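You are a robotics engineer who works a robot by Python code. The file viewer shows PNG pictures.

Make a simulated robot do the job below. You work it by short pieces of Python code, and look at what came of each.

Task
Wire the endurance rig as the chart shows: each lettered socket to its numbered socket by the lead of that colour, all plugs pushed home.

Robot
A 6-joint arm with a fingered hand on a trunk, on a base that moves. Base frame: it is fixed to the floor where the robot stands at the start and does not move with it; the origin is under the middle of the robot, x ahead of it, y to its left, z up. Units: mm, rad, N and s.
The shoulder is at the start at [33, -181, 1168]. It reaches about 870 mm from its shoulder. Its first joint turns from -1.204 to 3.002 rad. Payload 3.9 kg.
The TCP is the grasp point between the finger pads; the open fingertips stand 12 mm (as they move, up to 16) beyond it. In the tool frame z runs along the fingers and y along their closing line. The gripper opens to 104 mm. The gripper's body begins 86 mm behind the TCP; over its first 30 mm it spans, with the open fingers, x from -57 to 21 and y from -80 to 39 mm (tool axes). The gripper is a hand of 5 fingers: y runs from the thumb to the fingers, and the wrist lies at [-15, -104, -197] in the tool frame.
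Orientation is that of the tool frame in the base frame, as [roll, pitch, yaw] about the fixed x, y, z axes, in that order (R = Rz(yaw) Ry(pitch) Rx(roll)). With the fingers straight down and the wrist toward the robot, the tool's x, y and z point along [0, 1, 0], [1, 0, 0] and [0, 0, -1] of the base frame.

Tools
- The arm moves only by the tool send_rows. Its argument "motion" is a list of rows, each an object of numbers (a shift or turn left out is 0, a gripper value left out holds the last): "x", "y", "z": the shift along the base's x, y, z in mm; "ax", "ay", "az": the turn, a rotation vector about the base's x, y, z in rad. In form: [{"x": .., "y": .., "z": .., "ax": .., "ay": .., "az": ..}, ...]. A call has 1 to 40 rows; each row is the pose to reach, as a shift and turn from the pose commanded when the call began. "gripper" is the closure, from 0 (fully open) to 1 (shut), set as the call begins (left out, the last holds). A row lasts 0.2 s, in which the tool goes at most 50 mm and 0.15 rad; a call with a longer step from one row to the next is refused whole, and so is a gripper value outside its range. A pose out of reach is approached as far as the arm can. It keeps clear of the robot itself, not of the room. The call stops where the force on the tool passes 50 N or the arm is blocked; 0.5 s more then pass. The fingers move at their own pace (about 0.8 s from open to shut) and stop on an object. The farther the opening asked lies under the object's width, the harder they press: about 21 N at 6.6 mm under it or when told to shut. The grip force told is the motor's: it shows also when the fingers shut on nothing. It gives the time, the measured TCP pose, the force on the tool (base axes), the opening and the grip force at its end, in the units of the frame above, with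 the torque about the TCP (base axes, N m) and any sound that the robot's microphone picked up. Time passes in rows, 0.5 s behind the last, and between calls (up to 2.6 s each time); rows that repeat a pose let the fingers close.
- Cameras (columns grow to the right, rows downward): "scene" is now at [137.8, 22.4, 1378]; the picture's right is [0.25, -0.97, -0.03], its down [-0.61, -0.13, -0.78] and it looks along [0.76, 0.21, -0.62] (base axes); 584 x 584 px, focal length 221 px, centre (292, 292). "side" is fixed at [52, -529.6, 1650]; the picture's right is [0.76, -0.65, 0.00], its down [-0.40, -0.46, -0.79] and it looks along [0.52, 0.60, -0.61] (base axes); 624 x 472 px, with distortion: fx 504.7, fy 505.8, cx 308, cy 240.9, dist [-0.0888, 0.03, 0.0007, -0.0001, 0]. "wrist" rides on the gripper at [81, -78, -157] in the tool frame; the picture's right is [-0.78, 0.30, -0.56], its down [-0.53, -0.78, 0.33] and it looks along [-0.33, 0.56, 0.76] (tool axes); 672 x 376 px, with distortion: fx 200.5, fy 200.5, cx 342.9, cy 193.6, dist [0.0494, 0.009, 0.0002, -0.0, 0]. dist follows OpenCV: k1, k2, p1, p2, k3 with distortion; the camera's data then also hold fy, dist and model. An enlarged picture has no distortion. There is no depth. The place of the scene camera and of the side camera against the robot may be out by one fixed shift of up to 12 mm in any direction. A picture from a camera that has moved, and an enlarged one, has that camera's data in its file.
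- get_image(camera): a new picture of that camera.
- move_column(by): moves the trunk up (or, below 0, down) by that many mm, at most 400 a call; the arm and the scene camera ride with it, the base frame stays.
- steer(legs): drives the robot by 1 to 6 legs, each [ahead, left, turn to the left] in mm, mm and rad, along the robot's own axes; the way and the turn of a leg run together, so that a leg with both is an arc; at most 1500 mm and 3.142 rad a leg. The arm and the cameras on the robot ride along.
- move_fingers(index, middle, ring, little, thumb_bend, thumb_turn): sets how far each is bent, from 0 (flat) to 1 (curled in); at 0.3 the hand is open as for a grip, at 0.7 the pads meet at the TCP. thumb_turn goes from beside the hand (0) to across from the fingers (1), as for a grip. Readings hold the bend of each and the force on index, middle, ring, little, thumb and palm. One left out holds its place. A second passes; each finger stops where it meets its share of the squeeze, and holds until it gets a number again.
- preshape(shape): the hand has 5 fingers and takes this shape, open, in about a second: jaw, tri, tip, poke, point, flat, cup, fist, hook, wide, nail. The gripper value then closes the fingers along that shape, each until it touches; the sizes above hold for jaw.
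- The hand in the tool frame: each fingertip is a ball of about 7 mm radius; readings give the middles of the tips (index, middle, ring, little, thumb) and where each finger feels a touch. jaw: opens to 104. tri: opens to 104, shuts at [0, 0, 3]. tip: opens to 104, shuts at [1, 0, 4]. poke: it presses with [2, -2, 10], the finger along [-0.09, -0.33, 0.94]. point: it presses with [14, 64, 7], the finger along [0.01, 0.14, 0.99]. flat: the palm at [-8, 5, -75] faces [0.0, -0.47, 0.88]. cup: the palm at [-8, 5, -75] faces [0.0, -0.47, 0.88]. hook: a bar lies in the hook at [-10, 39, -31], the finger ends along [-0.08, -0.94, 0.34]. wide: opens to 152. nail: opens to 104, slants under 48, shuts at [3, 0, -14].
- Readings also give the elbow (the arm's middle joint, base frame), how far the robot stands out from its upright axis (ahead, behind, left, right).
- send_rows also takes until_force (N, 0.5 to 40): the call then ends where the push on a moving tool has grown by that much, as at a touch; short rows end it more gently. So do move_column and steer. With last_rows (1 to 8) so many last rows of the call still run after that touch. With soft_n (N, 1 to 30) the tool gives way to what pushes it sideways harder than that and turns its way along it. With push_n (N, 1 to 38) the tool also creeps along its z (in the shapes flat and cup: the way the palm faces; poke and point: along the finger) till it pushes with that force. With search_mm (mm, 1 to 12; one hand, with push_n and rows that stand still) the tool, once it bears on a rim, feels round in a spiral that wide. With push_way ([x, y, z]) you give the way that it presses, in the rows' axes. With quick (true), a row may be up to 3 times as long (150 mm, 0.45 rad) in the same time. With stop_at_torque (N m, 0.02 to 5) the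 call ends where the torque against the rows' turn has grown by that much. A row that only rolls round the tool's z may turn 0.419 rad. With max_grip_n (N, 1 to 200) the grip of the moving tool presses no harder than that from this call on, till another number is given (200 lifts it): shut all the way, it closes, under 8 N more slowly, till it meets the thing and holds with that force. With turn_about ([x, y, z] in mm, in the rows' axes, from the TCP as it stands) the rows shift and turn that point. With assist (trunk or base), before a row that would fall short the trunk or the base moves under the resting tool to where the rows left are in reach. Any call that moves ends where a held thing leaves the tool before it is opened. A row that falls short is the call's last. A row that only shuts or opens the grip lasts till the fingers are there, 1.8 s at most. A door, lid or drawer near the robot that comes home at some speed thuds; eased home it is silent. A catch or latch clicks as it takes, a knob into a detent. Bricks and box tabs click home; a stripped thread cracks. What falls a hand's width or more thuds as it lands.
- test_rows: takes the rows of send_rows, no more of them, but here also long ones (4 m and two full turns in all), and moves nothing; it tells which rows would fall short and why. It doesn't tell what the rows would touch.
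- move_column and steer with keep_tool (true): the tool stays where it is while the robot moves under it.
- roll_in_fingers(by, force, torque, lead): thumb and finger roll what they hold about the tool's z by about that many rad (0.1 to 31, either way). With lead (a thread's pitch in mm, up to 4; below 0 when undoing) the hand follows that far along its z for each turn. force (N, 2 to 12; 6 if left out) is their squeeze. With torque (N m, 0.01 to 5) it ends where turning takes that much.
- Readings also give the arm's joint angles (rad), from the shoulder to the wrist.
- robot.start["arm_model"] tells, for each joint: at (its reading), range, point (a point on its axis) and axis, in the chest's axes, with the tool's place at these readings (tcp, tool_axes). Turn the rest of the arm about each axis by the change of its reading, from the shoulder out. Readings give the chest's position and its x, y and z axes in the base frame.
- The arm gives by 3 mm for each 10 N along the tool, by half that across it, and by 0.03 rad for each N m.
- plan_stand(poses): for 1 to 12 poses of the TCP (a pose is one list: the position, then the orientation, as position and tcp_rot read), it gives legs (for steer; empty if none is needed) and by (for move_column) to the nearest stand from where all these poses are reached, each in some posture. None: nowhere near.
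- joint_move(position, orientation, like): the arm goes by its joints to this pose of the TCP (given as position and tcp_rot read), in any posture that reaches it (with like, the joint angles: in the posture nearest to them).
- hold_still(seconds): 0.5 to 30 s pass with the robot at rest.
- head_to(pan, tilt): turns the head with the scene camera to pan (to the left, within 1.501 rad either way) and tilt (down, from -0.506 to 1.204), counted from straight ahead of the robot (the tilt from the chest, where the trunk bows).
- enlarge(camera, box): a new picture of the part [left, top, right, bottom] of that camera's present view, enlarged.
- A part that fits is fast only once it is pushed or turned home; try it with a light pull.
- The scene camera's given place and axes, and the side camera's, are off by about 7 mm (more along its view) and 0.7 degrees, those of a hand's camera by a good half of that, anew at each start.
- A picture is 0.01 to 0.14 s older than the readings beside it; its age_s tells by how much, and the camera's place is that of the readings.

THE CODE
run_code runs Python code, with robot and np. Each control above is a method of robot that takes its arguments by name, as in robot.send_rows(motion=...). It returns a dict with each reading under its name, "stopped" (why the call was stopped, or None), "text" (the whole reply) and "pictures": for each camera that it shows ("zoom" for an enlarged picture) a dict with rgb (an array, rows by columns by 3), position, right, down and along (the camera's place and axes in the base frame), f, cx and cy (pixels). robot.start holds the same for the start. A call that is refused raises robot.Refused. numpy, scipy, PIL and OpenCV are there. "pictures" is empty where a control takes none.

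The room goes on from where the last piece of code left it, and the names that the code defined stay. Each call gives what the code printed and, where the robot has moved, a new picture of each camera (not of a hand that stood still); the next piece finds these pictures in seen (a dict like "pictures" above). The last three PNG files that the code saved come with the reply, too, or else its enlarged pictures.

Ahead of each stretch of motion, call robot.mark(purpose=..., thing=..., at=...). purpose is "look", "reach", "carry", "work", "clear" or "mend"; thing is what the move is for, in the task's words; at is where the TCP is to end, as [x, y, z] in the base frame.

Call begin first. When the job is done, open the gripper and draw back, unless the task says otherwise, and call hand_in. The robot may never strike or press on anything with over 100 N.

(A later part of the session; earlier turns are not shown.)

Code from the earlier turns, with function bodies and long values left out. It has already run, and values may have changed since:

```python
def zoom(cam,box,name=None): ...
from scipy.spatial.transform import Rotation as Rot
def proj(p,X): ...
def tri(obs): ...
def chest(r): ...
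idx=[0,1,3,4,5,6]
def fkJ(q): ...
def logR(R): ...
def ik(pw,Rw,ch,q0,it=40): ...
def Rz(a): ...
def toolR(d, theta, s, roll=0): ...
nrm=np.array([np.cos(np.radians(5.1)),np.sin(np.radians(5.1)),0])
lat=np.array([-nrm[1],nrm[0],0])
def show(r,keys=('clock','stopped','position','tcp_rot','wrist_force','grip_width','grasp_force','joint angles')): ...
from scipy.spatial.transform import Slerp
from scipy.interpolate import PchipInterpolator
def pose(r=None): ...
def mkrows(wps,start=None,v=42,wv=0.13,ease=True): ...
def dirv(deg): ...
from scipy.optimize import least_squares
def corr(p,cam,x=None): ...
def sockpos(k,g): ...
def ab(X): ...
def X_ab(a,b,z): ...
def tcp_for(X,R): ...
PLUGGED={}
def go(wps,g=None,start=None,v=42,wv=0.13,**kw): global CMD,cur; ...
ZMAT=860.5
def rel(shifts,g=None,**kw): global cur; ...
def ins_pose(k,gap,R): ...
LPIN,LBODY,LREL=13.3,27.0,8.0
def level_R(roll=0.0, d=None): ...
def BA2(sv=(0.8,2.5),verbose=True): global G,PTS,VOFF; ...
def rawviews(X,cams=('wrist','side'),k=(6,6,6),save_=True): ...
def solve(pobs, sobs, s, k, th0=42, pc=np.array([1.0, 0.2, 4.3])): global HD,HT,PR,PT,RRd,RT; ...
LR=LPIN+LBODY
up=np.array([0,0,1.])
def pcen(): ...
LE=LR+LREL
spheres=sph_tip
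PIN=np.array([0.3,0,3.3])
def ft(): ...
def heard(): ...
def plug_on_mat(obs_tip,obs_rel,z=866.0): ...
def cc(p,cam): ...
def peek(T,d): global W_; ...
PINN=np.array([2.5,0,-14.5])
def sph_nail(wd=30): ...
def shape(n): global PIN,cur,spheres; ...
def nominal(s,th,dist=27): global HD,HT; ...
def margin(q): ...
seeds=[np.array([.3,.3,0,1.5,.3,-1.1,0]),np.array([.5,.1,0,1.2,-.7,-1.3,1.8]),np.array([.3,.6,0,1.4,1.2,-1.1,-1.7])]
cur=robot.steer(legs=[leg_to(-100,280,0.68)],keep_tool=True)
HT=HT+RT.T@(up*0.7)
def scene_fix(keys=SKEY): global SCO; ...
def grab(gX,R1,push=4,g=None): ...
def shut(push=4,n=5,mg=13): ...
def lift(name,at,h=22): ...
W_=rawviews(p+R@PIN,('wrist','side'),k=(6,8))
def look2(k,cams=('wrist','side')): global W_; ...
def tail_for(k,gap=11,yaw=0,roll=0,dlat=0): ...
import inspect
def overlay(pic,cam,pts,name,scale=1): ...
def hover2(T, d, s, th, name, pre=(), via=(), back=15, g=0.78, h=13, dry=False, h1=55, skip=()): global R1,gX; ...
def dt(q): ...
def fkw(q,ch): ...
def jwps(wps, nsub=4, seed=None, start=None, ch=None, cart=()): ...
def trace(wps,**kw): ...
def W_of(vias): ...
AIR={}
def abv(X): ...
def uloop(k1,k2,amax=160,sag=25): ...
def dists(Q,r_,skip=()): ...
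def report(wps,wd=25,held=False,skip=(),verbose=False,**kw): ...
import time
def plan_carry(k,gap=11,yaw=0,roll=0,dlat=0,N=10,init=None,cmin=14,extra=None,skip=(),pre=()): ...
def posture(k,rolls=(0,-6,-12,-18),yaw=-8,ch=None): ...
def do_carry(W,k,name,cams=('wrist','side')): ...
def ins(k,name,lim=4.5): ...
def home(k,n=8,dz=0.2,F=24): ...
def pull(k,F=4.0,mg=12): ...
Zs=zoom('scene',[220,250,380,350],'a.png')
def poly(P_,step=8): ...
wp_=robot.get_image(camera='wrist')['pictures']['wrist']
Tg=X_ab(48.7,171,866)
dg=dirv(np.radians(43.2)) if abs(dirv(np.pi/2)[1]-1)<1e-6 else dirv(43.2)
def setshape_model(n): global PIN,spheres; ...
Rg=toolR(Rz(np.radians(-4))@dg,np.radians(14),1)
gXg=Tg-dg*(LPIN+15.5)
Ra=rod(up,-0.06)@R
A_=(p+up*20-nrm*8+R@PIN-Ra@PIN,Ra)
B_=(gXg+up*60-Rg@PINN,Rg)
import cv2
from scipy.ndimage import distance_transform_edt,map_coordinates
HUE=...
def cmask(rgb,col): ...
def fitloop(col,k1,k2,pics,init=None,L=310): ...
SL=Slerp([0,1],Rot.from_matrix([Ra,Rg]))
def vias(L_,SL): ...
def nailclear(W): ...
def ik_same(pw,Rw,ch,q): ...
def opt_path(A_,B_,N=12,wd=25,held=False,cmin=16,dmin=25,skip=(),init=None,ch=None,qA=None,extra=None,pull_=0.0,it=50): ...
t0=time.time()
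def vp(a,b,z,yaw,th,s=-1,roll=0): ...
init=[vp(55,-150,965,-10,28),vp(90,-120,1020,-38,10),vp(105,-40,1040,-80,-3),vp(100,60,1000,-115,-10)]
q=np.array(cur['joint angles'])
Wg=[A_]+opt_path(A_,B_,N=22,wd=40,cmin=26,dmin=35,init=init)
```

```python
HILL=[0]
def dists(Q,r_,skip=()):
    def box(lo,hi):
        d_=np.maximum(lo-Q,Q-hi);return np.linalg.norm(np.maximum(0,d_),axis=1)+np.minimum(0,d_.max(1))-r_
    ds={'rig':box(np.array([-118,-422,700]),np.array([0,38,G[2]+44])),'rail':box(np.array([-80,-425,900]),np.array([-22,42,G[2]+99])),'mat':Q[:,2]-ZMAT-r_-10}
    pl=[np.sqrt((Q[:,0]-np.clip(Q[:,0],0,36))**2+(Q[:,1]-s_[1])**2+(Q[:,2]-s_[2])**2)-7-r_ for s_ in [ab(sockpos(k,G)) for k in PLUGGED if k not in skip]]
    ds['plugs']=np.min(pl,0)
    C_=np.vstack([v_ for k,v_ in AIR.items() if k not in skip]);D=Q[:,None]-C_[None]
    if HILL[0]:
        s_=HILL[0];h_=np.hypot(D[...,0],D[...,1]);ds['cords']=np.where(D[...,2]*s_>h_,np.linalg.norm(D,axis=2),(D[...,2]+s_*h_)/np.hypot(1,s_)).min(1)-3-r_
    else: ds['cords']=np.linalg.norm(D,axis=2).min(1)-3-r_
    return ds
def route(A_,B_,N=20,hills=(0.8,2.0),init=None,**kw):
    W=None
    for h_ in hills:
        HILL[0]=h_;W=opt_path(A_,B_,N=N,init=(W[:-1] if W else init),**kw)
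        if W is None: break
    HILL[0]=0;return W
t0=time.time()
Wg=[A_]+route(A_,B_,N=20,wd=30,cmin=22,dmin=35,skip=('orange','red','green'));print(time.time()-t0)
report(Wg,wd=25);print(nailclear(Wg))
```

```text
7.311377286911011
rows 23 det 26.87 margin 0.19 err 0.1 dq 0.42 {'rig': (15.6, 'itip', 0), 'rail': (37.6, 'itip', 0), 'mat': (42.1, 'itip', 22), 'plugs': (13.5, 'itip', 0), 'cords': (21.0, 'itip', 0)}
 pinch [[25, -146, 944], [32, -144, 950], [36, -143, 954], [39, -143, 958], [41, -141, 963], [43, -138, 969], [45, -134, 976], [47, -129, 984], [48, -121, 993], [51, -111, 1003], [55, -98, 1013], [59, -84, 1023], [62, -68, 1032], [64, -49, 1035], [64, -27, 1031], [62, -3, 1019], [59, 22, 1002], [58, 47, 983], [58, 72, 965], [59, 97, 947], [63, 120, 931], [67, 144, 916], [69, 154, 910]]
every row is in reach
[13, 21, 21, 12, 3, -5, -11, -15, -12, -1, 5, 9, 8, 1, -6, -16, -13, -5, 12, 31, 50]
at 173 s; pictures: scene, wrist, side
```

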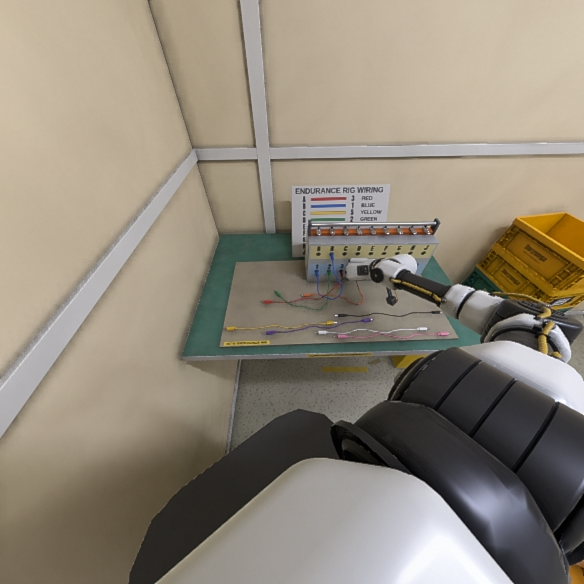

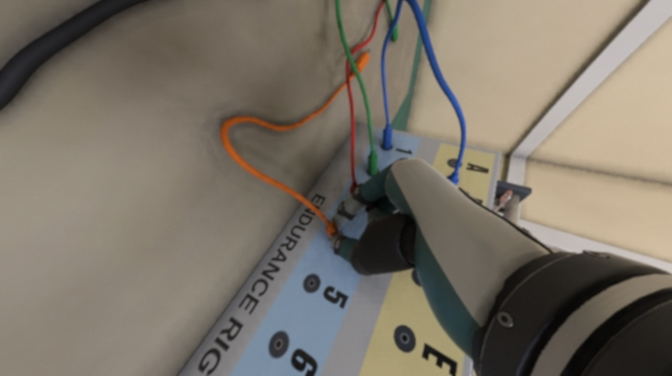

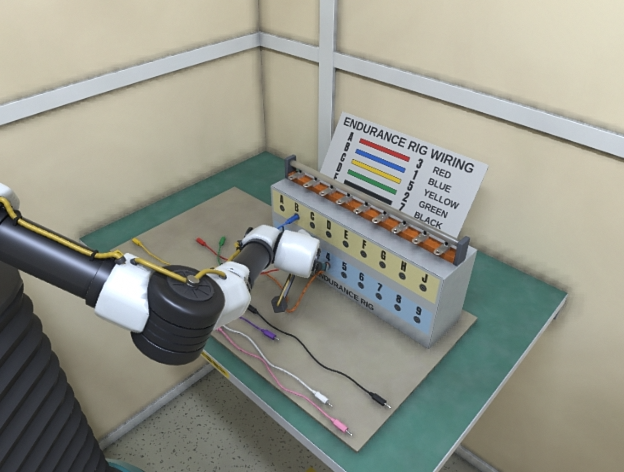

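```python
rel([-nrm*2.5]);f=np.array(cur['wrist_force'])@nrm;print('pull',f,heard())
def leave(k,W,g,name,at):
    # open, unload, and follow the route W in one call
    global cur
    p_,R_=pose();f=np.array(cur['wrist_force'])@nrm;s0=nrm*f/1.7
    rws,pp,rr=mkrows(W,start=(p_+s0,R_),v=42)
    for r_ in rws:
        for a,s in zip('xyz',s0): r_[a]+=float(s)
    allr=[dict(x=float(s0[0]),y=float(s0[1]),z=float(s0[2]))]+rws
    t=robot.test_rows(motion=allr)['text'].split('\n')[0];print(t[:150])
    if not t.startswith('every'): return False
    robot.mark(purpose='reach',thing=name,at=list(map(float,at)))
    cur=robot.send_rows(motion=allr,gripper=g);show(cur);print(heard(),'err',pose()[0]-W[-1][0]);return cur['stopped'] is None
if f>1.5 and leave('4',Wg,0.8,'green lead, left plug',gXg-Rg@PINN):
    shape('nail');gX=gXg.copy();R1=Rg;peek(Tg,dg)
```

```text
{'clock': 173.4, 'stopped': None, 'position': [624.3, 86.6, 926.6], 'wrist_force': [6.1, 0.0, 3.4], 'torque': [0.01, -0.06, -0.03], 'grip_width': 3.0, 'grasp_force': 12.3, 'finger forces': [8.6, 0.0, 0.1, 0.0, 9.5, 0.0]}
pull 6.078302003802113 []
every row is in reach
{'clock': 179.5, 'stopped': None, 'position': [546.4, 378.6, 909.8], 'tcp_rot': [-3.139, -0.244, 0.684], 'wrist_force': [-0.7, -0.1, 0.0], 'grip_width': 22.3, 'grasp_force': 0.1, 'joint angles': [0.506, -0.021, 0.0, 1.187, -0.667, -1.471, 1.648]}
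[] err [-2.89 -0.09 -3.03]
wrist fingers [[496.0, -121.0], [267.0, 544.0]] pinch,tip,relief [[329.0, 202.0], [184.0, 149.0], [424.0, 241.0]]
side fingers [[478.0, 174.0], [121.0, 138.0]] pinch,tip,relief [[321.0, 256.0], [343.0, 206.0], [306.0, 299.0]]
at 180 s; pictures: scene, wrist, side, a.png, b.png
```

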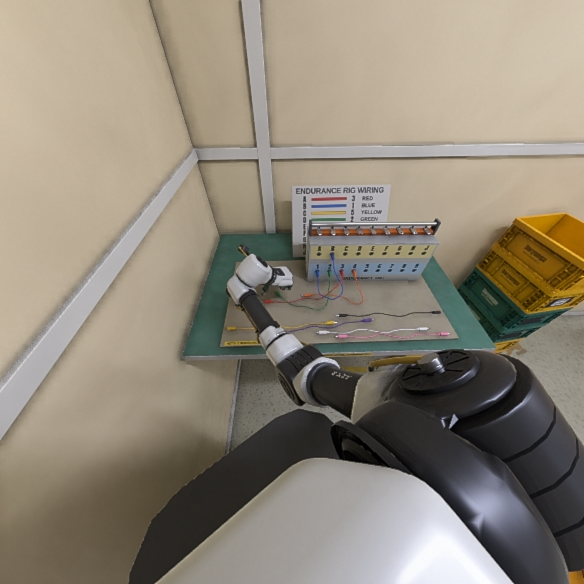

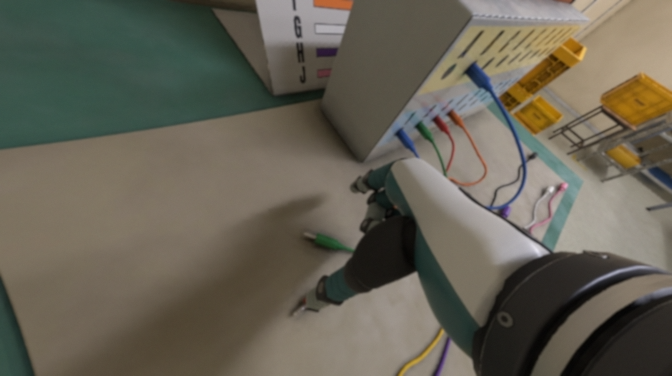

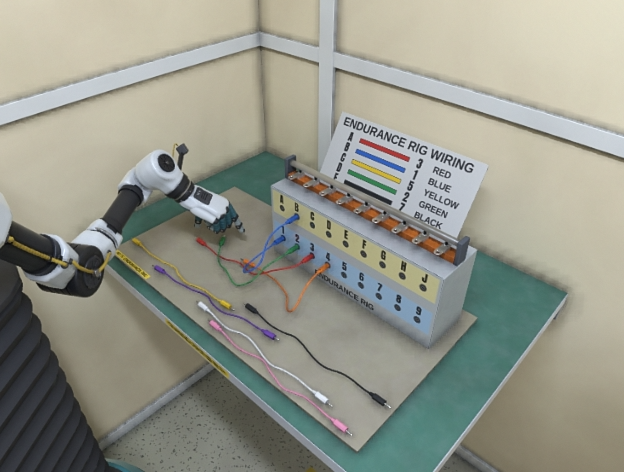

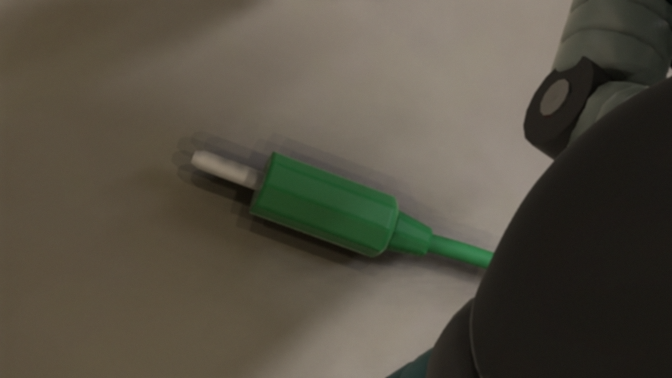

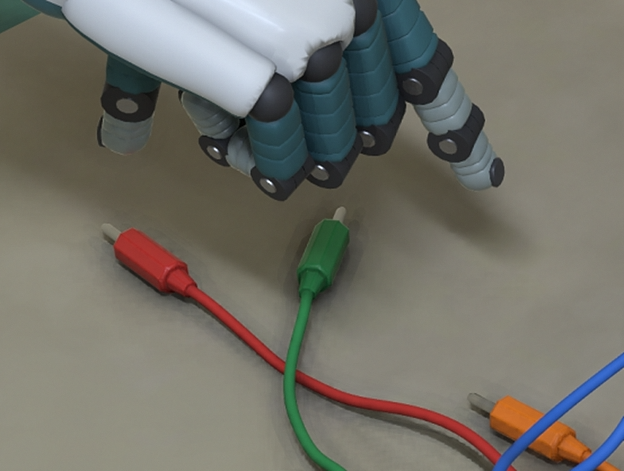

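```python
cw,cs=cc(W_['wrist'],'wrist'),cc(W_['side'],'side')
T2,d2=plug_on_mat([(cw,193,157),(cs,342,208)],[(cw,431,243),(cs,308,293)])
Tg=T2;dg=d2;gX=Tg-dg*(LPIN+15.5);gX[2]=867.5;R1=toolR(Rz(np.radians(-3))@dg,np.radians(14),1)
def descend(h=14,g=0.86,n=5):
    global cur
    p_,R_=pose();d_=tcp_for(gX+up*h,R1)-p_;a=Rot.from_matrix(R1@R_.T).as_rotvec()
    rows=[dict(x=float(d_[0]*min(1,f*2)),y=float(d_[1]*min(1,f*2)),z=float(d_[2]*f),ax=float(a[0]*min(1,f*2)),ay=float(a[1]*min(1,f*2)),az=float(a[2]*min(1,f*2))) for f in (0.08,0.2,0.36,0.56,0.8,1.0)]
    cur=robot.send_rows(motion=rows,gripper=g);show(cur);ft()
descend();peek(Tg,dg)
```

```text
tri [ 50.26 170.14 866.2 ] [0.6, 0.6] spread [[50.8, 170.4], [49.4, 170.3]]
   tri [ 87.48 140.13 868.18] [0.9, 0.9] spread [[88.3, 139.6], [85.0, 142.3]]
tip [ 50.12 170.33 866.  ] dir 43.6 len 46.9
{'clock': 182.1, 'stopped': None, 'position': [547.6, 376.2, 866.9], 'tcp_rot': [-3.141, -0.245, 0.707], 'wrist_force': [-0.3, -0.8, 0.1], 'grip_width': 19.3, 'grasp_force': 9.2, 'joint angles': [0.487, -0.01, 0.0, 1.073, -0.668, -1.351, 1.71]}
  tips [3.6, 13.2, -14.6] [1.4, -18.1, -16.1] touch None
wrist fingers [[387.0, 100.0], [342.0, 293.0]] pinch,tip,relief [[324.0, 207.0], [153.0, 140.0], [434.0, 256.0]]
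side fingers [[357.0, 219.0], [259.0, 213.0]] pinch,tip,relief [[319.0, 251.0], [340.0, 201.0], [305.0, 293.0]]
at 182 s; pictures: scene, wrist, side, a.png, b.png
```

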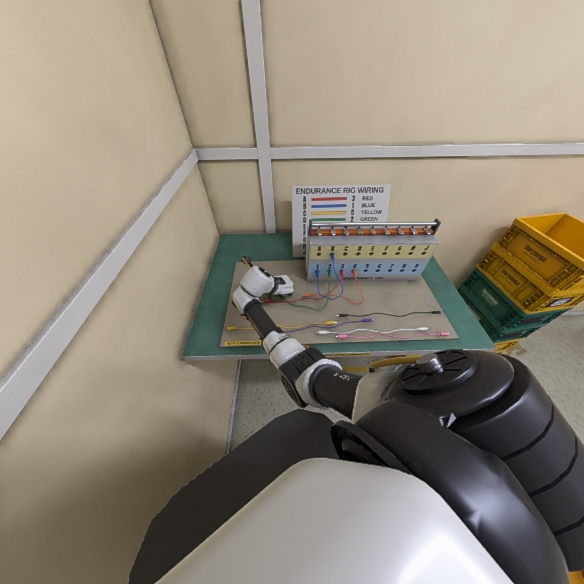

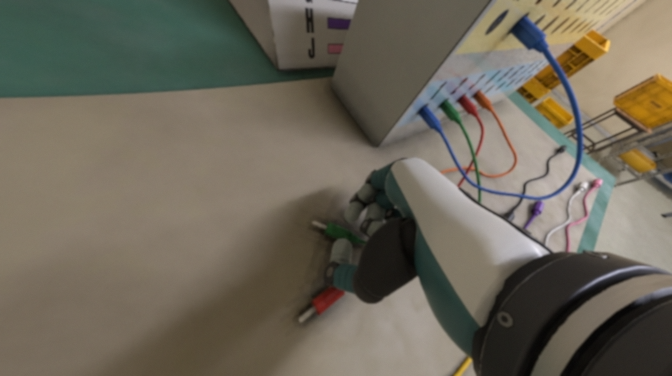

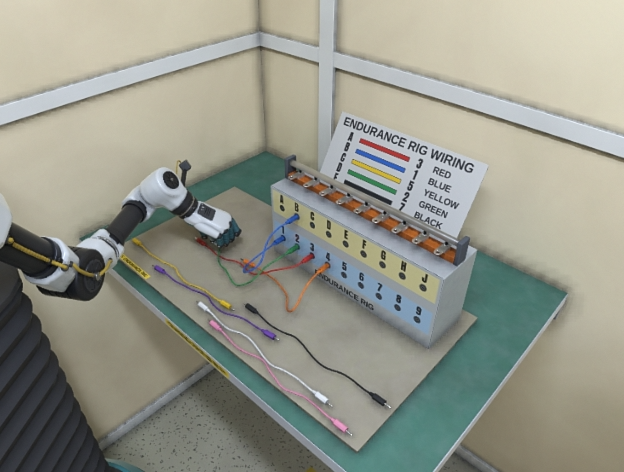

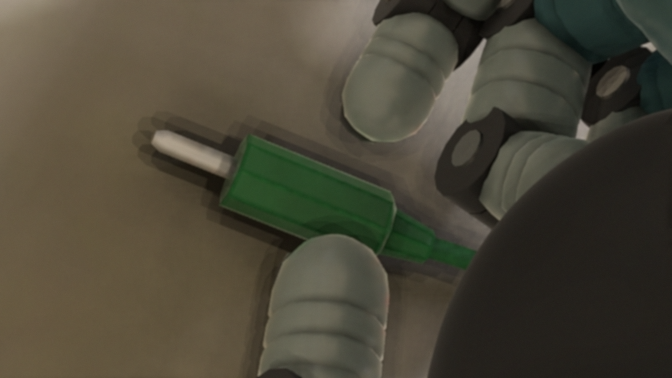

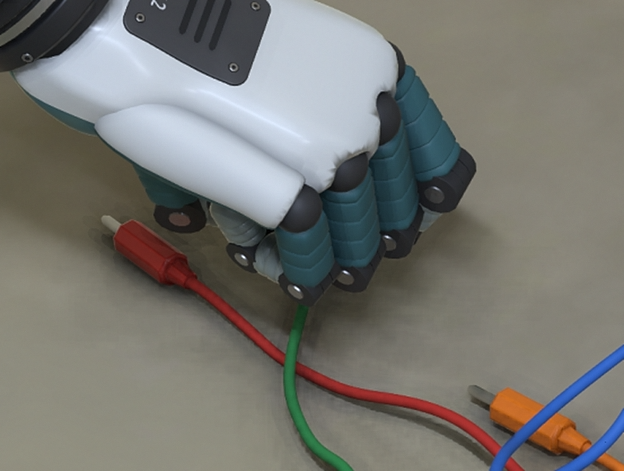

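```python
ok=grab(gX,R1,push=3,g=0.865)
p,R=pose();zp=(p+R@PIN)[2];print(ok,zp)
if zp<868.3:
    shut(push=2,mg=11);print(cur['touch'])
    if min(cur['finger forces'][0],cur['finger forces'][4])>4:
        print(lift('green lead, left plug',sockpos('D',G)-nrm*40))
nominal(1,14,29);look2('D')
```

```text
{'clock': 183.0, 'stopped': None, 'position': [548.0, 376.6, 853.3], 'wrist_force': [0.0, -0.5, -0.2], 'torque': [-0.03, -0.03, 0.02], 'grip_width': 14.1, 'grasp_force': 0.0, 'finger forces': [0.1, 0.0, 0.1, 0.1, 0.1, 0.1]}
{'clock': 183.9, 'stopped': None, 'position': [547.8, 377.4, 852.2], 'wrist_force': [1.3, 0.4, 1.7], 'torque': [0.0, 0.0, 0.02], 'grip_width': 14.2, 'grasp_force': 0.0, 'finger forces': [0.0, 0.0, 0.0, 0.0, 1.3, 0.0]}
  tips [3.3, 14.4, -13.9] [3.3, -14.6, -14.8] touch [None, None, None, None, [-1.1, -10.3, -7.3]]
  pinch [ 72.86 151.93 866.87] target [ 72.57 152.29 867.5 ]
True 866.8733795536418
{'clock': 185.4, 'stopped': None, 'position': [547.9, 377.0, 851.9], 'wrist_force': [-0.7, 0.1, 1.1], 'torque': [0.0, 0.0, -0.02], 'grip_width': 7.4, 'grasp_force': 5.0, 'finger forces': [5.8, 0.0, 0.0, 0.1, 4.5, 0.0]}
  tips [3.6, 10.7, -13.8] [2.9, -13.2, -15.6] touch [[2.6, 7.4, -12.1], None, None, None, [3.2, -6.9, -15.2]]
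  pinch [ 72.8  151.53 866.57]
[[2.6, 7.4, -12.1], None, None, None, [3.2, -6.9, -15.2]]
{'clock': 186.4, 'stopped': None, 'position': [547.6, 377.6, 872.0], 'wrist_force': [0.8, 0.1, -0.7], 'torque': [-0.01, 0.01, 0.02], 'grip_width': 7.6, 'grasp_force': 5.3, 'finger forces': [3.2, 0.0, 0.0, 0.0, 3.1, 0.0]}
  tips [3.4, 9.2, -14.1] [2.9, -13.2, -15.6] touch [[3.0, 5.2, -13.2], None, None, None, [3.4, -7.0, -14.7]]
True
wrist tip,front,rear,relief,socket [[205.0, 130.0], [288.0, 170.0], [450.0, 248.0], [502.0, 273.0], [1478.0, -911.0]]
side tip,front,rear,relief,socket [[333.0, 201.0], [321.0, 226.0], [297.0, 276.0], [289.0, 293.0], [1166.0, 250.0]]
at 186 s; pictures: scene, wrist, side, a.png, b.png
```

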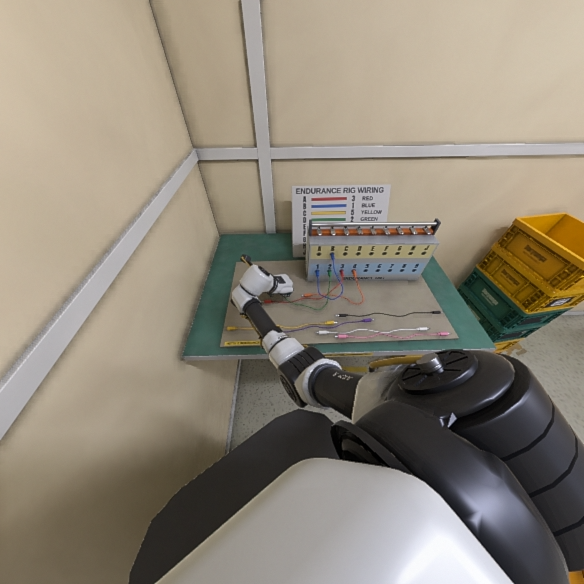

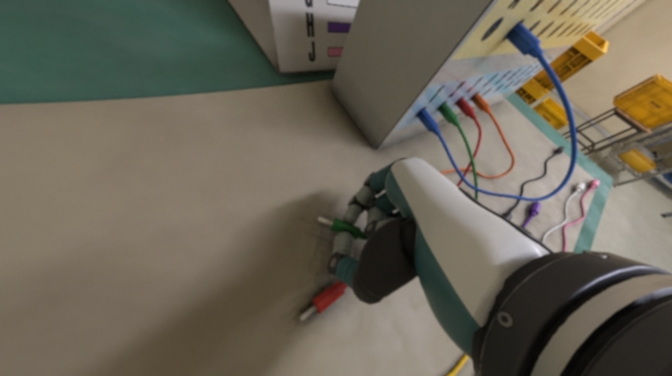

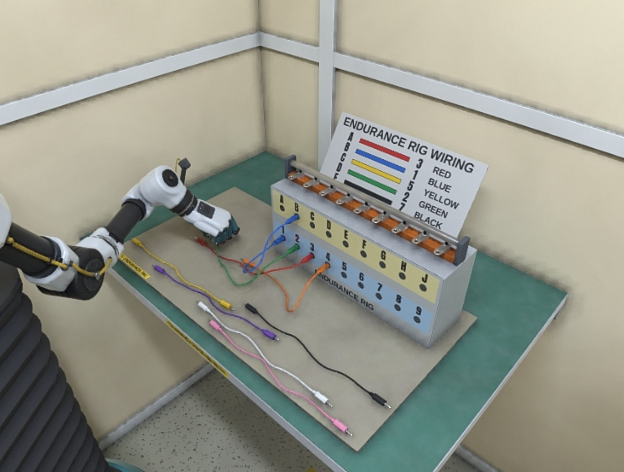

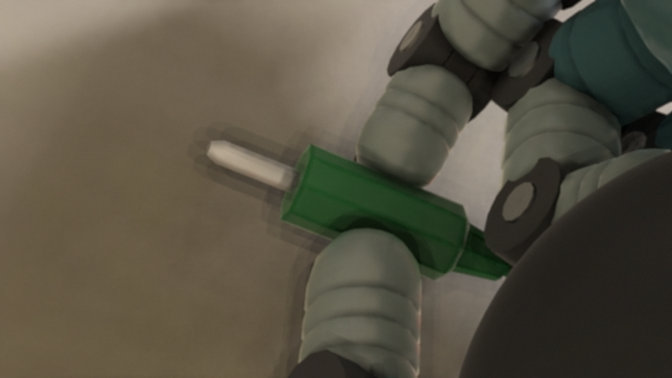

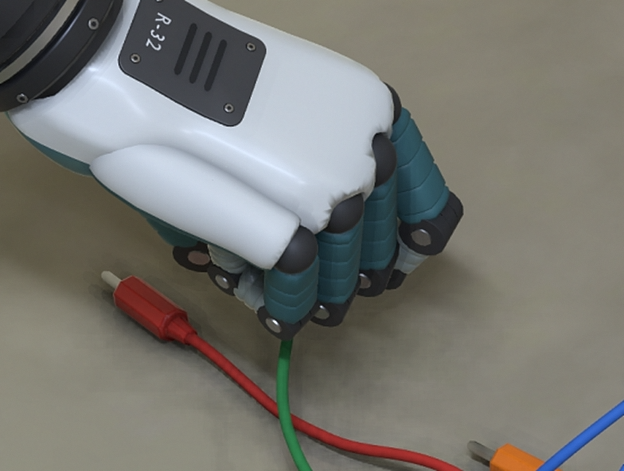

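```python
e=solve([('wrist',W_['wrist'],0,208,148),('wrist',W_['wrist'],LPIN,297,183),('wrist',W_['wrist'],LR+3,474,254)],[],1,'D',14,pc=pcen())
del AIR['green']
def held_wp(a,b,z,yaw,roll=0):
    R_=level_R(np.radians(roll),d=Rz(np.radians(yaw))@np.array([1.,0,0]));return (X_ab(a,b,z)-R_@PIN,R_)
p,R=pose()
R3=level_R(0);p3=ins_pose('D',11,R3)
W=[(p+up*14-nrm*6,R),held_wp(125,105,935,44),held_wp(168,35,978,40),held_wp(178,-45,996,28),held_wp(148,-118,1004,13),held_wp(85,-144,1008,5.5),(p3,R3)]
report(W,wd=10,held=True,v=35,wv=0.12)
posture('D',rolls=(0,),yaw=0)
```

```text
HT [30.03 -4.02 -8.65] theta 11.5 skew -4.9 pinch from tip 27.6 dpose [-0. -0.  0. -0. -0.  0.  0.  0.]
res [ 0.6 -0.  -1.  -0.4  0.4  0.3] [] [ 0.1  0.1 -0.2]
tip - socket (a,b,z) [  52.14  316.86 -116.43] yaw 40.6 pitch 2.6
rows 15 det 133.18 margin 0.0 err 26.5 dq 0.2 {'rig': (10.0, 'pin', 14), 'rail': (32.0, 'pin', 14), 'mat': (34.5, 'rear', 0), 'plugs': (46.8, 'tmcp', 14), 'cords': (31.8, 'pin', 9)}
 pinch [[80, 152, 902], [100, 136, 919], [121, 110, 932], [140, 87, 948], [157, 62, 965], [168, 36, 978], [172, 5, 986], [176, -28, 993], [177, -60, 998], [166, -94, 1001], [147, -118, 1004], [120, -134, 1007], [87, -144, 1008], [54, -146, 1006], [39, -146, 1005]]
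would fall short: row 9, 10, 11, 12, 13 (row 9: joint 5 at its end (1 is at the shoulder); short by 16.0 mm and 0.052 rad; another posture of the arm reaches the last pose; with assist the robot looks
0 [(-246.46, 0.24, 0.0), (-243.39, 0.16, 0.0), (-238.97, 0.13, 0.2), (-231.56, 0.1, 0.0)] [ 0.65  0.55  0.    1.   -0.25 -1.76  1.91] {'rig': (4.5, 'tip', 0), 'rail': (26.5, 'tip', 0), 'mat': (137.3, 'itip', 0)}
at 186 s; pictures: scene, wrist, side
```

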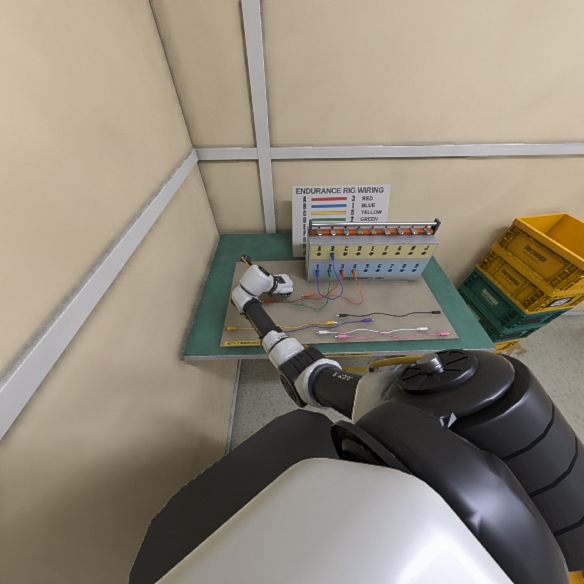

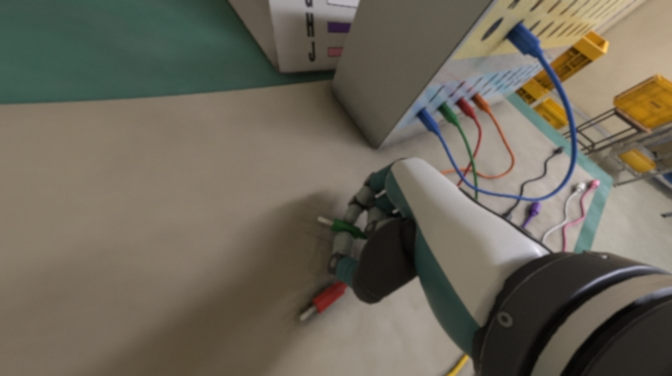

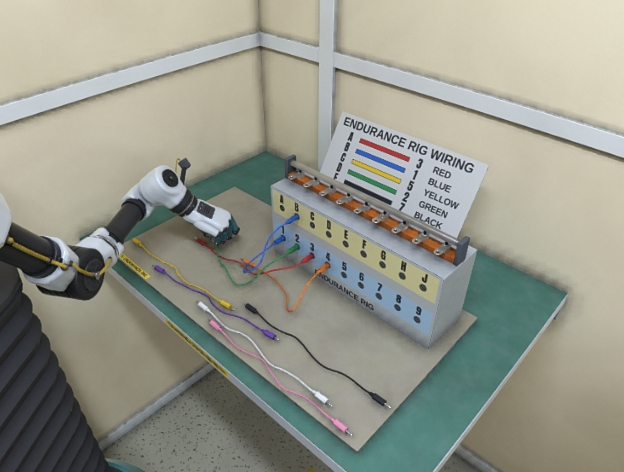

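```python
def follow(P_,w_=0.12,free=6):
    C_=poly(P_,4)
    def ex(x_,R_,t): return [max(0,np.linalg.norm(C_-x_,axis=1).min()-free)*w_, (R_@HD)[2]*6]
    return ex
def guided(A_,B_,mids,N=14,**kw):
    P_=[ab(w_[0]+w_[1]@PIN) for w_ in [A_]+list(mids)+[B_]]
    return opt_path(A_,B_,N=N,init=mids,extra=follow(P_,0.3,4),**kw)
A_=W[0];B_=(p3-nrm*14+up*1.5,R3)
mids=[held_wp(125,105,935,44),held_wp(168,35,975,44),held_wp(176,-45,988,42),held_wp(145,-118,998,32)]
W=[A_]+guided(A_,B_,mids,wd=10,held=True,cmin=18)+[(p3,R3)]
report(W,wd=10,held=True,v=35,wv=0.12)
print([(round(np.degrees(np.arctan2(*(R_@HD)[[1,0]]))),round(np.degrees(np.arcsin((R_@HD)[2]))),round(np.degrees(np.arcsin(R_[2,1])))) for p_,R_ in W])
```

```text
rows 15 det 112.96 margin 0.08 err 0.0 dq 0.2 {'rig': (10.0, 'pin', 14), 'rail': (32.0, 'pin', 14), 'mat': (34.6, 'rear', 0), 'plugs': (46.8, 'tmcp', 14), 'cords': (23.6, 'pin', 9)}
 pinch [[81, 152, 903], [101, 129, 918], [121, 108, 934], [140, 85, 949], [156, 59, 962], [167, 29, 972], [172, -3, 979], [173, -36, 985], [168, -69, 990], [155, -99, 994], [132, -123, 998], [103, -137, 1000], [77, -143, 1002], [54, -146, 1006], [39, -146, 1005]]
every row is in reach
[(45, 2, 0), (45, 1, 0), (44, 1, 0), (43, 0, -1), (42, 0, -1), (41, 0, -1), (39, 0, -1), (36, 0, -1), (33, 0, 0), (30, 0, 0), (26, 0, 0), (21, 0, 0), (16, 1, 0), (11, 0, 0), (5, 0, 0), (5, 0, 0)]
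at 186 s; pictures: scene, wrist, side
```

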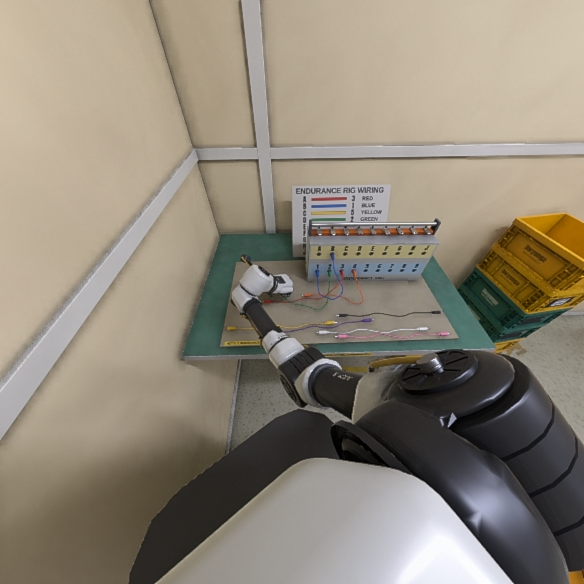

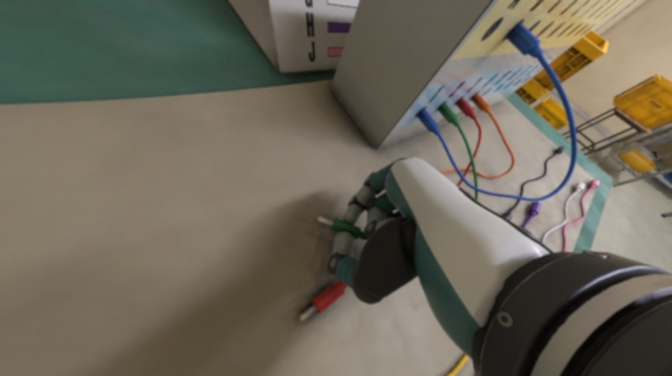

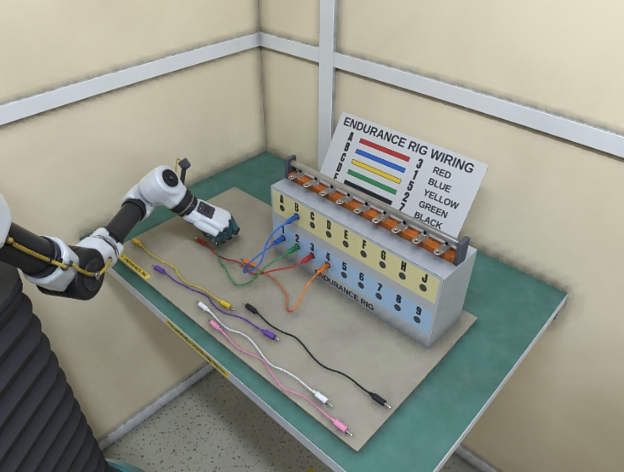

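```python
robot.mark(purpose='carry',thing='green lead, left plug to socket D',at=W[-1][0].tolist())
go(W,v=30,wv=0.11);ft();print(cur['finger forces'],heard());look2('D',('wrist','side','scene'))
```

```text
{'clock': 190.2, 'stopped': None, 'position': [607.1, 83.9, 990.8], 'tcp_rot': [-3.138, -0.201, -0.004], 'wrist_force': [0.6, -0.7, 0.1], 'grip_width': 6.9, 'grasp_force': 4.9, 'joint angles': [0.503, 0.578, 0.0, 1.251, -0.176, -1.897, 1.948]}
  err [1.25 0.85 0.72] [ 0.2   0.02 -0.08]
  tips [4.3, 9.9, -14.3] [3.3, -12.2, -15.4] touch [[3.1, 5.1, -12.5], None, None, None, [2.7, -5.1, -14.1]]
[5.0, 0.1, 0.0, 0.0, 5.3, 0.0] []
wrist tip,front,rear,relief,socket [[198.0, 136.0], [283.0, 170.0], [446.0, 236.0], [497.0, 256.0], [129.0, 109.0]]
side tip,front,rear,relief,socket [[374.0, 199.0], [340.0, 221.0], [269.0, 267.0], [245.0, 282.0], [402.0, 186.0]]
scene tip,front,rear,relief,socket [[284.0, 266.0], [290.0, 286.0], [303.0, 326.0], [307.0, 339.0], [279.0, 254.0]]
at 190 s; pictures: scene, wrist, side, a.png, b.png, c.png
```

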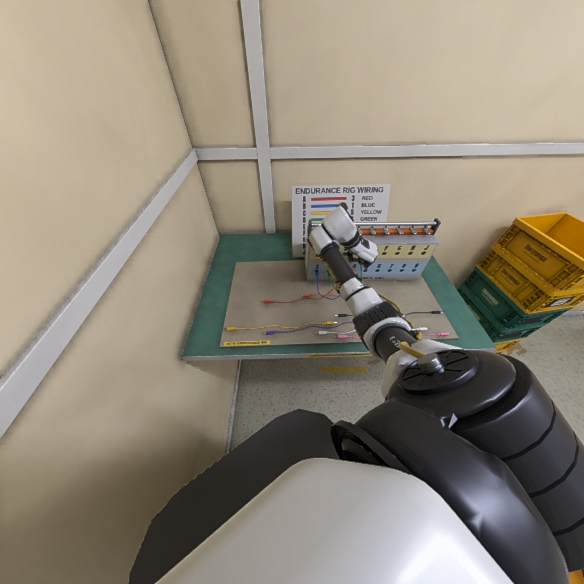

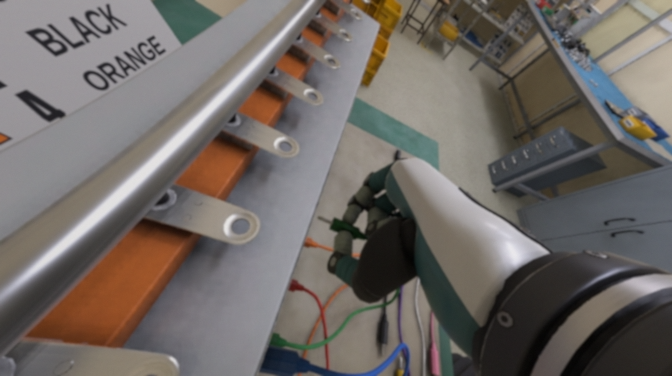

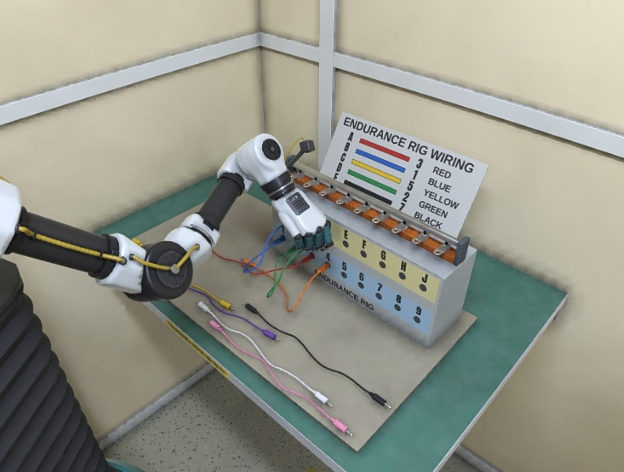

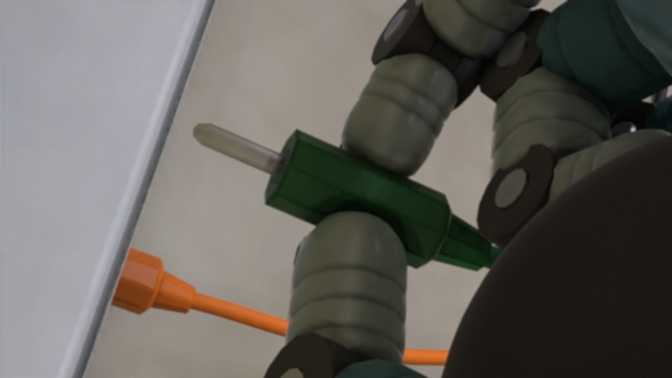

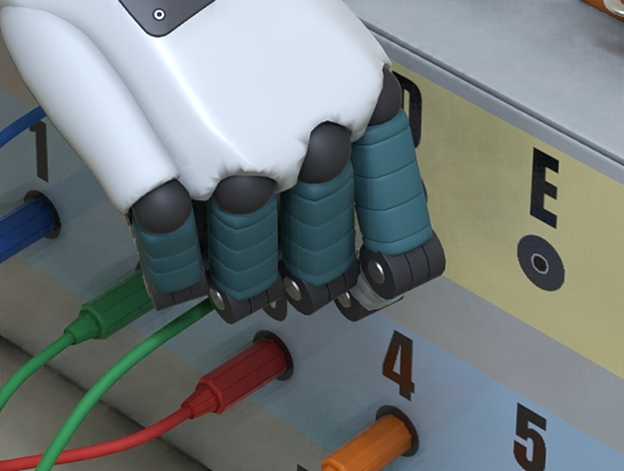

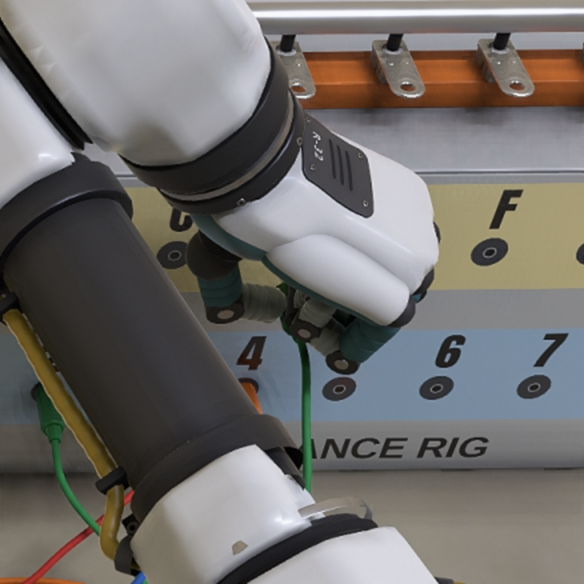

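```python
Wk=W_.copy();scene_fix()
Vt=rawviews(X_ab(-20,-264,1075),('side','scene'),k=(6,9))
wfull=robot.get_image(camera='wrist')['pictures']['wrist']
zt=zoom('wrist',[130,110,370,245],'c.png')
```

```text
scene shift [-0.78 -0.44] ['C', 'F', 'G', '5', 'H', '6'] 4.5
at 190 s; pictures: a.png, b.png, c.png
```

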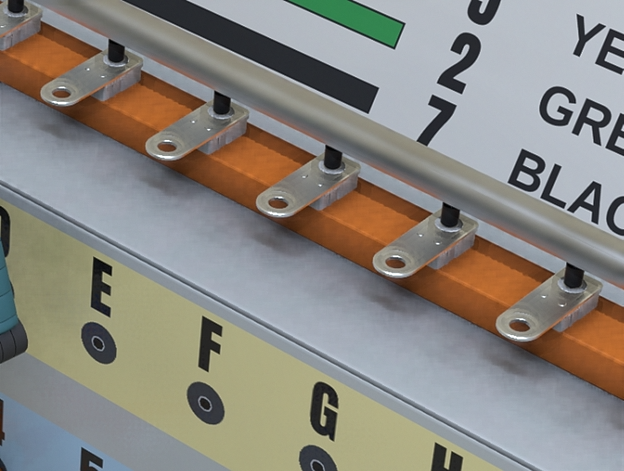

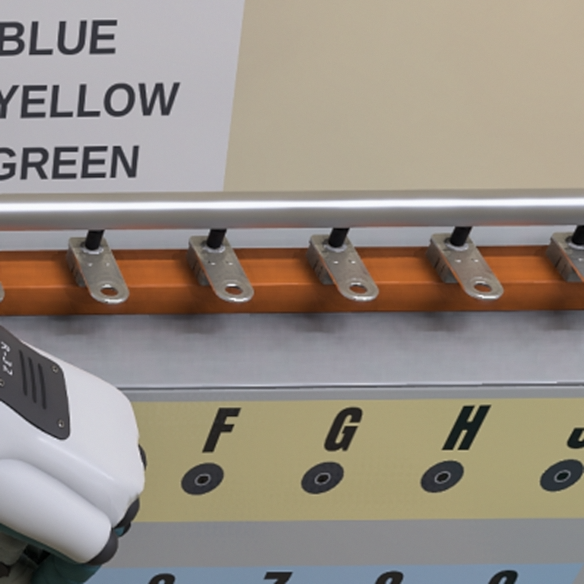

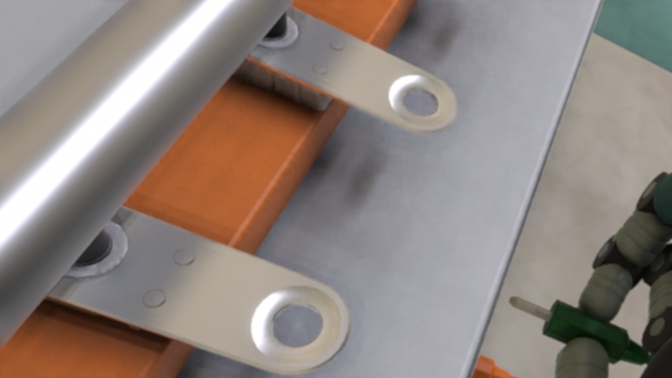

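```python
cs,cn=cc(Vt['side'],'side'),cc(Vt['scene'],'scene')
S_=[(62,92),(166,146),(278,202),(395,261),(519,324)];N_=[(110,291),(233,290),(357,288),(482,287)]
for off in (0,1):
    print([ (ab(tri([(cs,*S_[i+off]),(cn,*N_[i])])[0]).round(1).tolist(),tri([(cs,*S_[i+off]),(cn,*N_[i])])[1]) for i in range(4)])
print('sock side',proj(cs,[sockpos(k,G) for k in 'EFG']).round(1).tolist(),'scene',proj(cn,[sockpos(k,G) for k in 'FGHJ']).round(1).tolist())
```

```text
[([6.0, -175.2, 1100.4], [2.9, 2.9]), ([6.1, -220.0, 1100.1], [2.7, 2.7]), ([5.6, -265.3, 1100.0], [2.6, 2.6]), ([5.8, -310.7, 1100.1], [2.7, 2.7])]
[([-30.8, -192.3, 1072.1], [0.2, 0.2]), ([-31.4, -240.1, 1071.8], [0.3, 0.3]), ([-31.3, -287.9, 1072.0], [0.2, 0.2]), ([-31.0, -336.0, 1072.1], [0.2, 0.2])]
sock side [[97.3, 342.9], [204.4, 403.2], [317.2, 466.8]] scene [[202.1, 478.4], [321.7, 477.2], [441.3, 476.0], [561.0, 474.7]]
at 190 s; pictures: none, as the robot has not moved
```

```python
_sockpos=sockpos
def sockpos(k,G):
    if k[0]=='t' and len(k)==2:
        s_=_sockpos(k[1],G)+nrm*31.1;s_[2]=1072.0;return s_
    return _sockpos(k,G)
def tabfit(z,c,X,rads=(4.4,),span=4.0):
    g_=cv2.GaussianBlur(np.asarray(z['rgb']).astype('float32'),(0,0),1.2);an=np.linspace(0,2*np.pi,48,endpoint=False);best_=(-1,)
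    mm=c['f']/((X-c['position'])@c['along']);uv0=proj(c,X)[0]
    for r_ in np.arange(3.6,5.6,0.2):
        ring=lambda r:proj(c,X+np.outer(np.cos(an)*r,nrm)+np.outer(np.sin(an)*r,lat))
        a_,b_=ring(r_-0.3),ring(r_+0.3);st=max(1,int(mm/5));du=np.arange(-int(span*mm),int(span*mm)+1,st);DU,DV=np.meshgrid(du,du)
        def smp(u): 
            U=np.clip(np.round(u[:,0][:,None,None]+DU).astype(int),0,g_.shape[1]-1);V_=np.clip(np.round(u[:,1][:,None,None]+DV).astype(int),0,g_.shape[0]-1);return g_[V_,U]
        sc=np.sqrt(np.abs(smp(a_)-smp(b_)).sum(-1)).mean(0);i=np.unravel_index(sc.argmax(),sc.shape)
        if sc.max()>best_[0]: best_=(sc.max(),uv0+[DU[i],DV[i]],r_,np.array([DU[i],DV[i]])/mm)
    return best_
def findtabs(maxn=5,save_=True):
    from PIL import Image,ImageDraw
    full=robot.get_image(camera='wrist')['pictures']['wrist'];c=corr(full,'wrist');H,W_w=full['rgb'].shape[:2];out=[];cand=[];tiles=[]
    for k in 'ABCDEFGHJ':
        X=sockpos('t'+k,G);d=X-c['position']
        if d@c['along']<0.45*np.linalg.norm(d): continue
        u,v=proj(c,X)[0]
        if 22<u<W_w-22 and 16<v<H-22: cand.append((np.linalg.norm(d),k,u,v))
    for _,k,u,v in sorted(cand)[:maxn]:
        X=sockpos('t'+k,G);hw=W_w/12;hh=H/12;l=int(np.clip(u-hw,0,W_w-2*hw));t=int(np.clip(v-hh,0,H-2*hh))
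        z=zoom('wrist',[l,t,int(l+2*hw),int(t+2*hh)]);cz=corr(z,'wrist');sc,uv,r_,dd=tabfit(z,cz,X);print(k,round(sc,1),round(r_,1),dd.round(1),end='; ')
        out.append(('wrist',z,'t'+k,*uv));im=Image.fromarray(np.asarray(z['rgb']).astype('uint8'));ImageDraw.Draw(im).ellipse([uv[0]-3,uv[1]-3,uv[0]+3,uv[1]+3],fill=(255,0,0));tiles.append(im.crop((int(uv[0])-120,int(uv[1])-120,int(uv[0])+120,int(uv[1])+120)))
    print()
    if save_ and tiles: Image.fromarray(np.hstack([np.asarray(t_) for t_ in tiles])).save('c.png')
    return out
TB=findtabs()
```

```text
C 9.6 3.6 [ 1.7 -1.9]; D 8.7 3.8 [ 1.  -1.7]; E 8.2 4.6 [ 0.3 -2.5]; F 8.0 3.6 [-0.8 -2.9]; G 7.4 4.8 [1.8 1.1];
at 190 s; pictures: c.png
```

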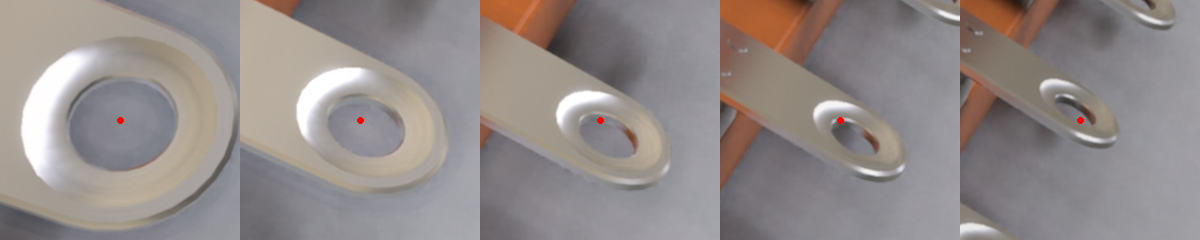

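```python
man=[(o[3]+a-120,o[4]+b-120) for o,(a,b) in zip(TB,[(123,123),(126,124),(128,133),(133,133),(113,109)])]
src=inspect.getsource(tabfit).replace('np.arange(3.6,5.6,0.2)','np.arange(2.6,3.21,0.2)').replace('r_-0.3','r_-0.2').replace('r_+0.3','r_+0.2').replace('span=4.0','span=3.5').replace('int(mm/5)','int(mm/10)');exec(src)
TB2=findtabs();print(np.array([o[3:] for o in TB2])-np.array(man))
TBm=[o[:3]+tuple(m_) for o,m_ in zip(TB,man)]
e=solve([('wrist',Wk['wrist'],0,194,129),('wrist',Wk['wrist'],LPIN,279,165),('wrist',Wk['wrist'],LE,492,257)],TBm,1,'D',14,pc=pcen())
```

```text
C 9.0 3.2 [ 1.8 -1.7]; D 7.4 3.2 [ 1.6 -1.1]; E 7.1 3.2 [ 1.3 -0.8]; F 7.6 3.2 [ 1.2 -0.5]; G 7.6 2.8 [-1.7 -3.3]; 
[[ -1.   0.]
 [  1.   2.]
 [  1.   3.]
 [  2.   5.]
 [-16. -18.]]
HT [30.5  -2.66 -7.31] theta 13.0 skew -2.9 pinch from tip 28.0 dpose [ 0.42  2.03 -0.38 -2.1   0.45 -1.97  0.    0.  ]
res [ 0.2 -0.1 -0.3 -0.1  0.2  0.1] [-0.5  0.1 -0.2 -0.1  0.  -0.1  0.3  0.9  0.2 -0.5] [ 0.1  0.5 -0.4]
tip - socket (a,b,z) [ 9.22  0.91 -0.56] yaw -2.2 pitch -1.4
at 190 s; pictures: c.png
```

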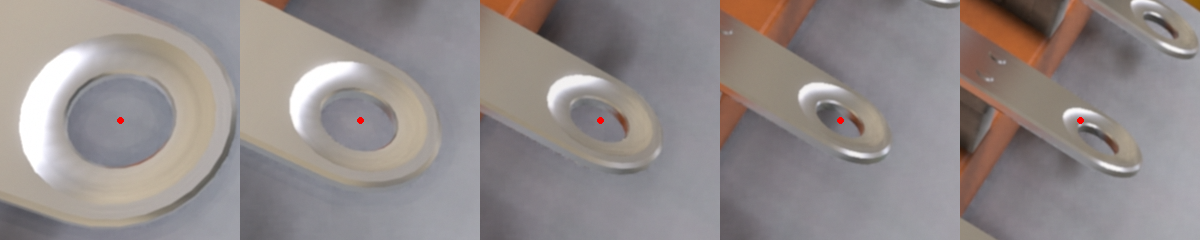

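```python
ins('D','green plug into socket D')
```

```text
{'clock': 192.6, 'stopped': "stopped in row 9: the force on the tool changed by as much as was asked; the commanded pose now lies on the row's line, as far along as the tool got", 'wrist_force': [-3.0, 0.2, -0.1], 'torque': [-0.02, -0.02, 0.02], 'grasp_force': 10.1, 'finger forces': [6.8, 0.0, 0.0, 0.0, 7.1, 0.1]}
tip - socket [-7.38 -0.09  1.56] force (in,lat,z) [-2.97  0.45 -0.1 ] touch [[3.1, 5.6, -12.6], None, None, None, [2.6, -6.3, -14.2]] []
wrist tip,front,rear,relief,socket [[201.0, 135.0], [284.0, 171.0], [447.0, 241.0], [498.0, 263.0], [235.0, 170.0]]
side tip,front,rear,relief,socket [[369.0, 205.0], [335.0, 226.0], [265.0, 271.0], [242.0, 286.0], [346.0, 218.0]]
at 193 s; pictures: scene, wrist, side, a.png, b.png
```

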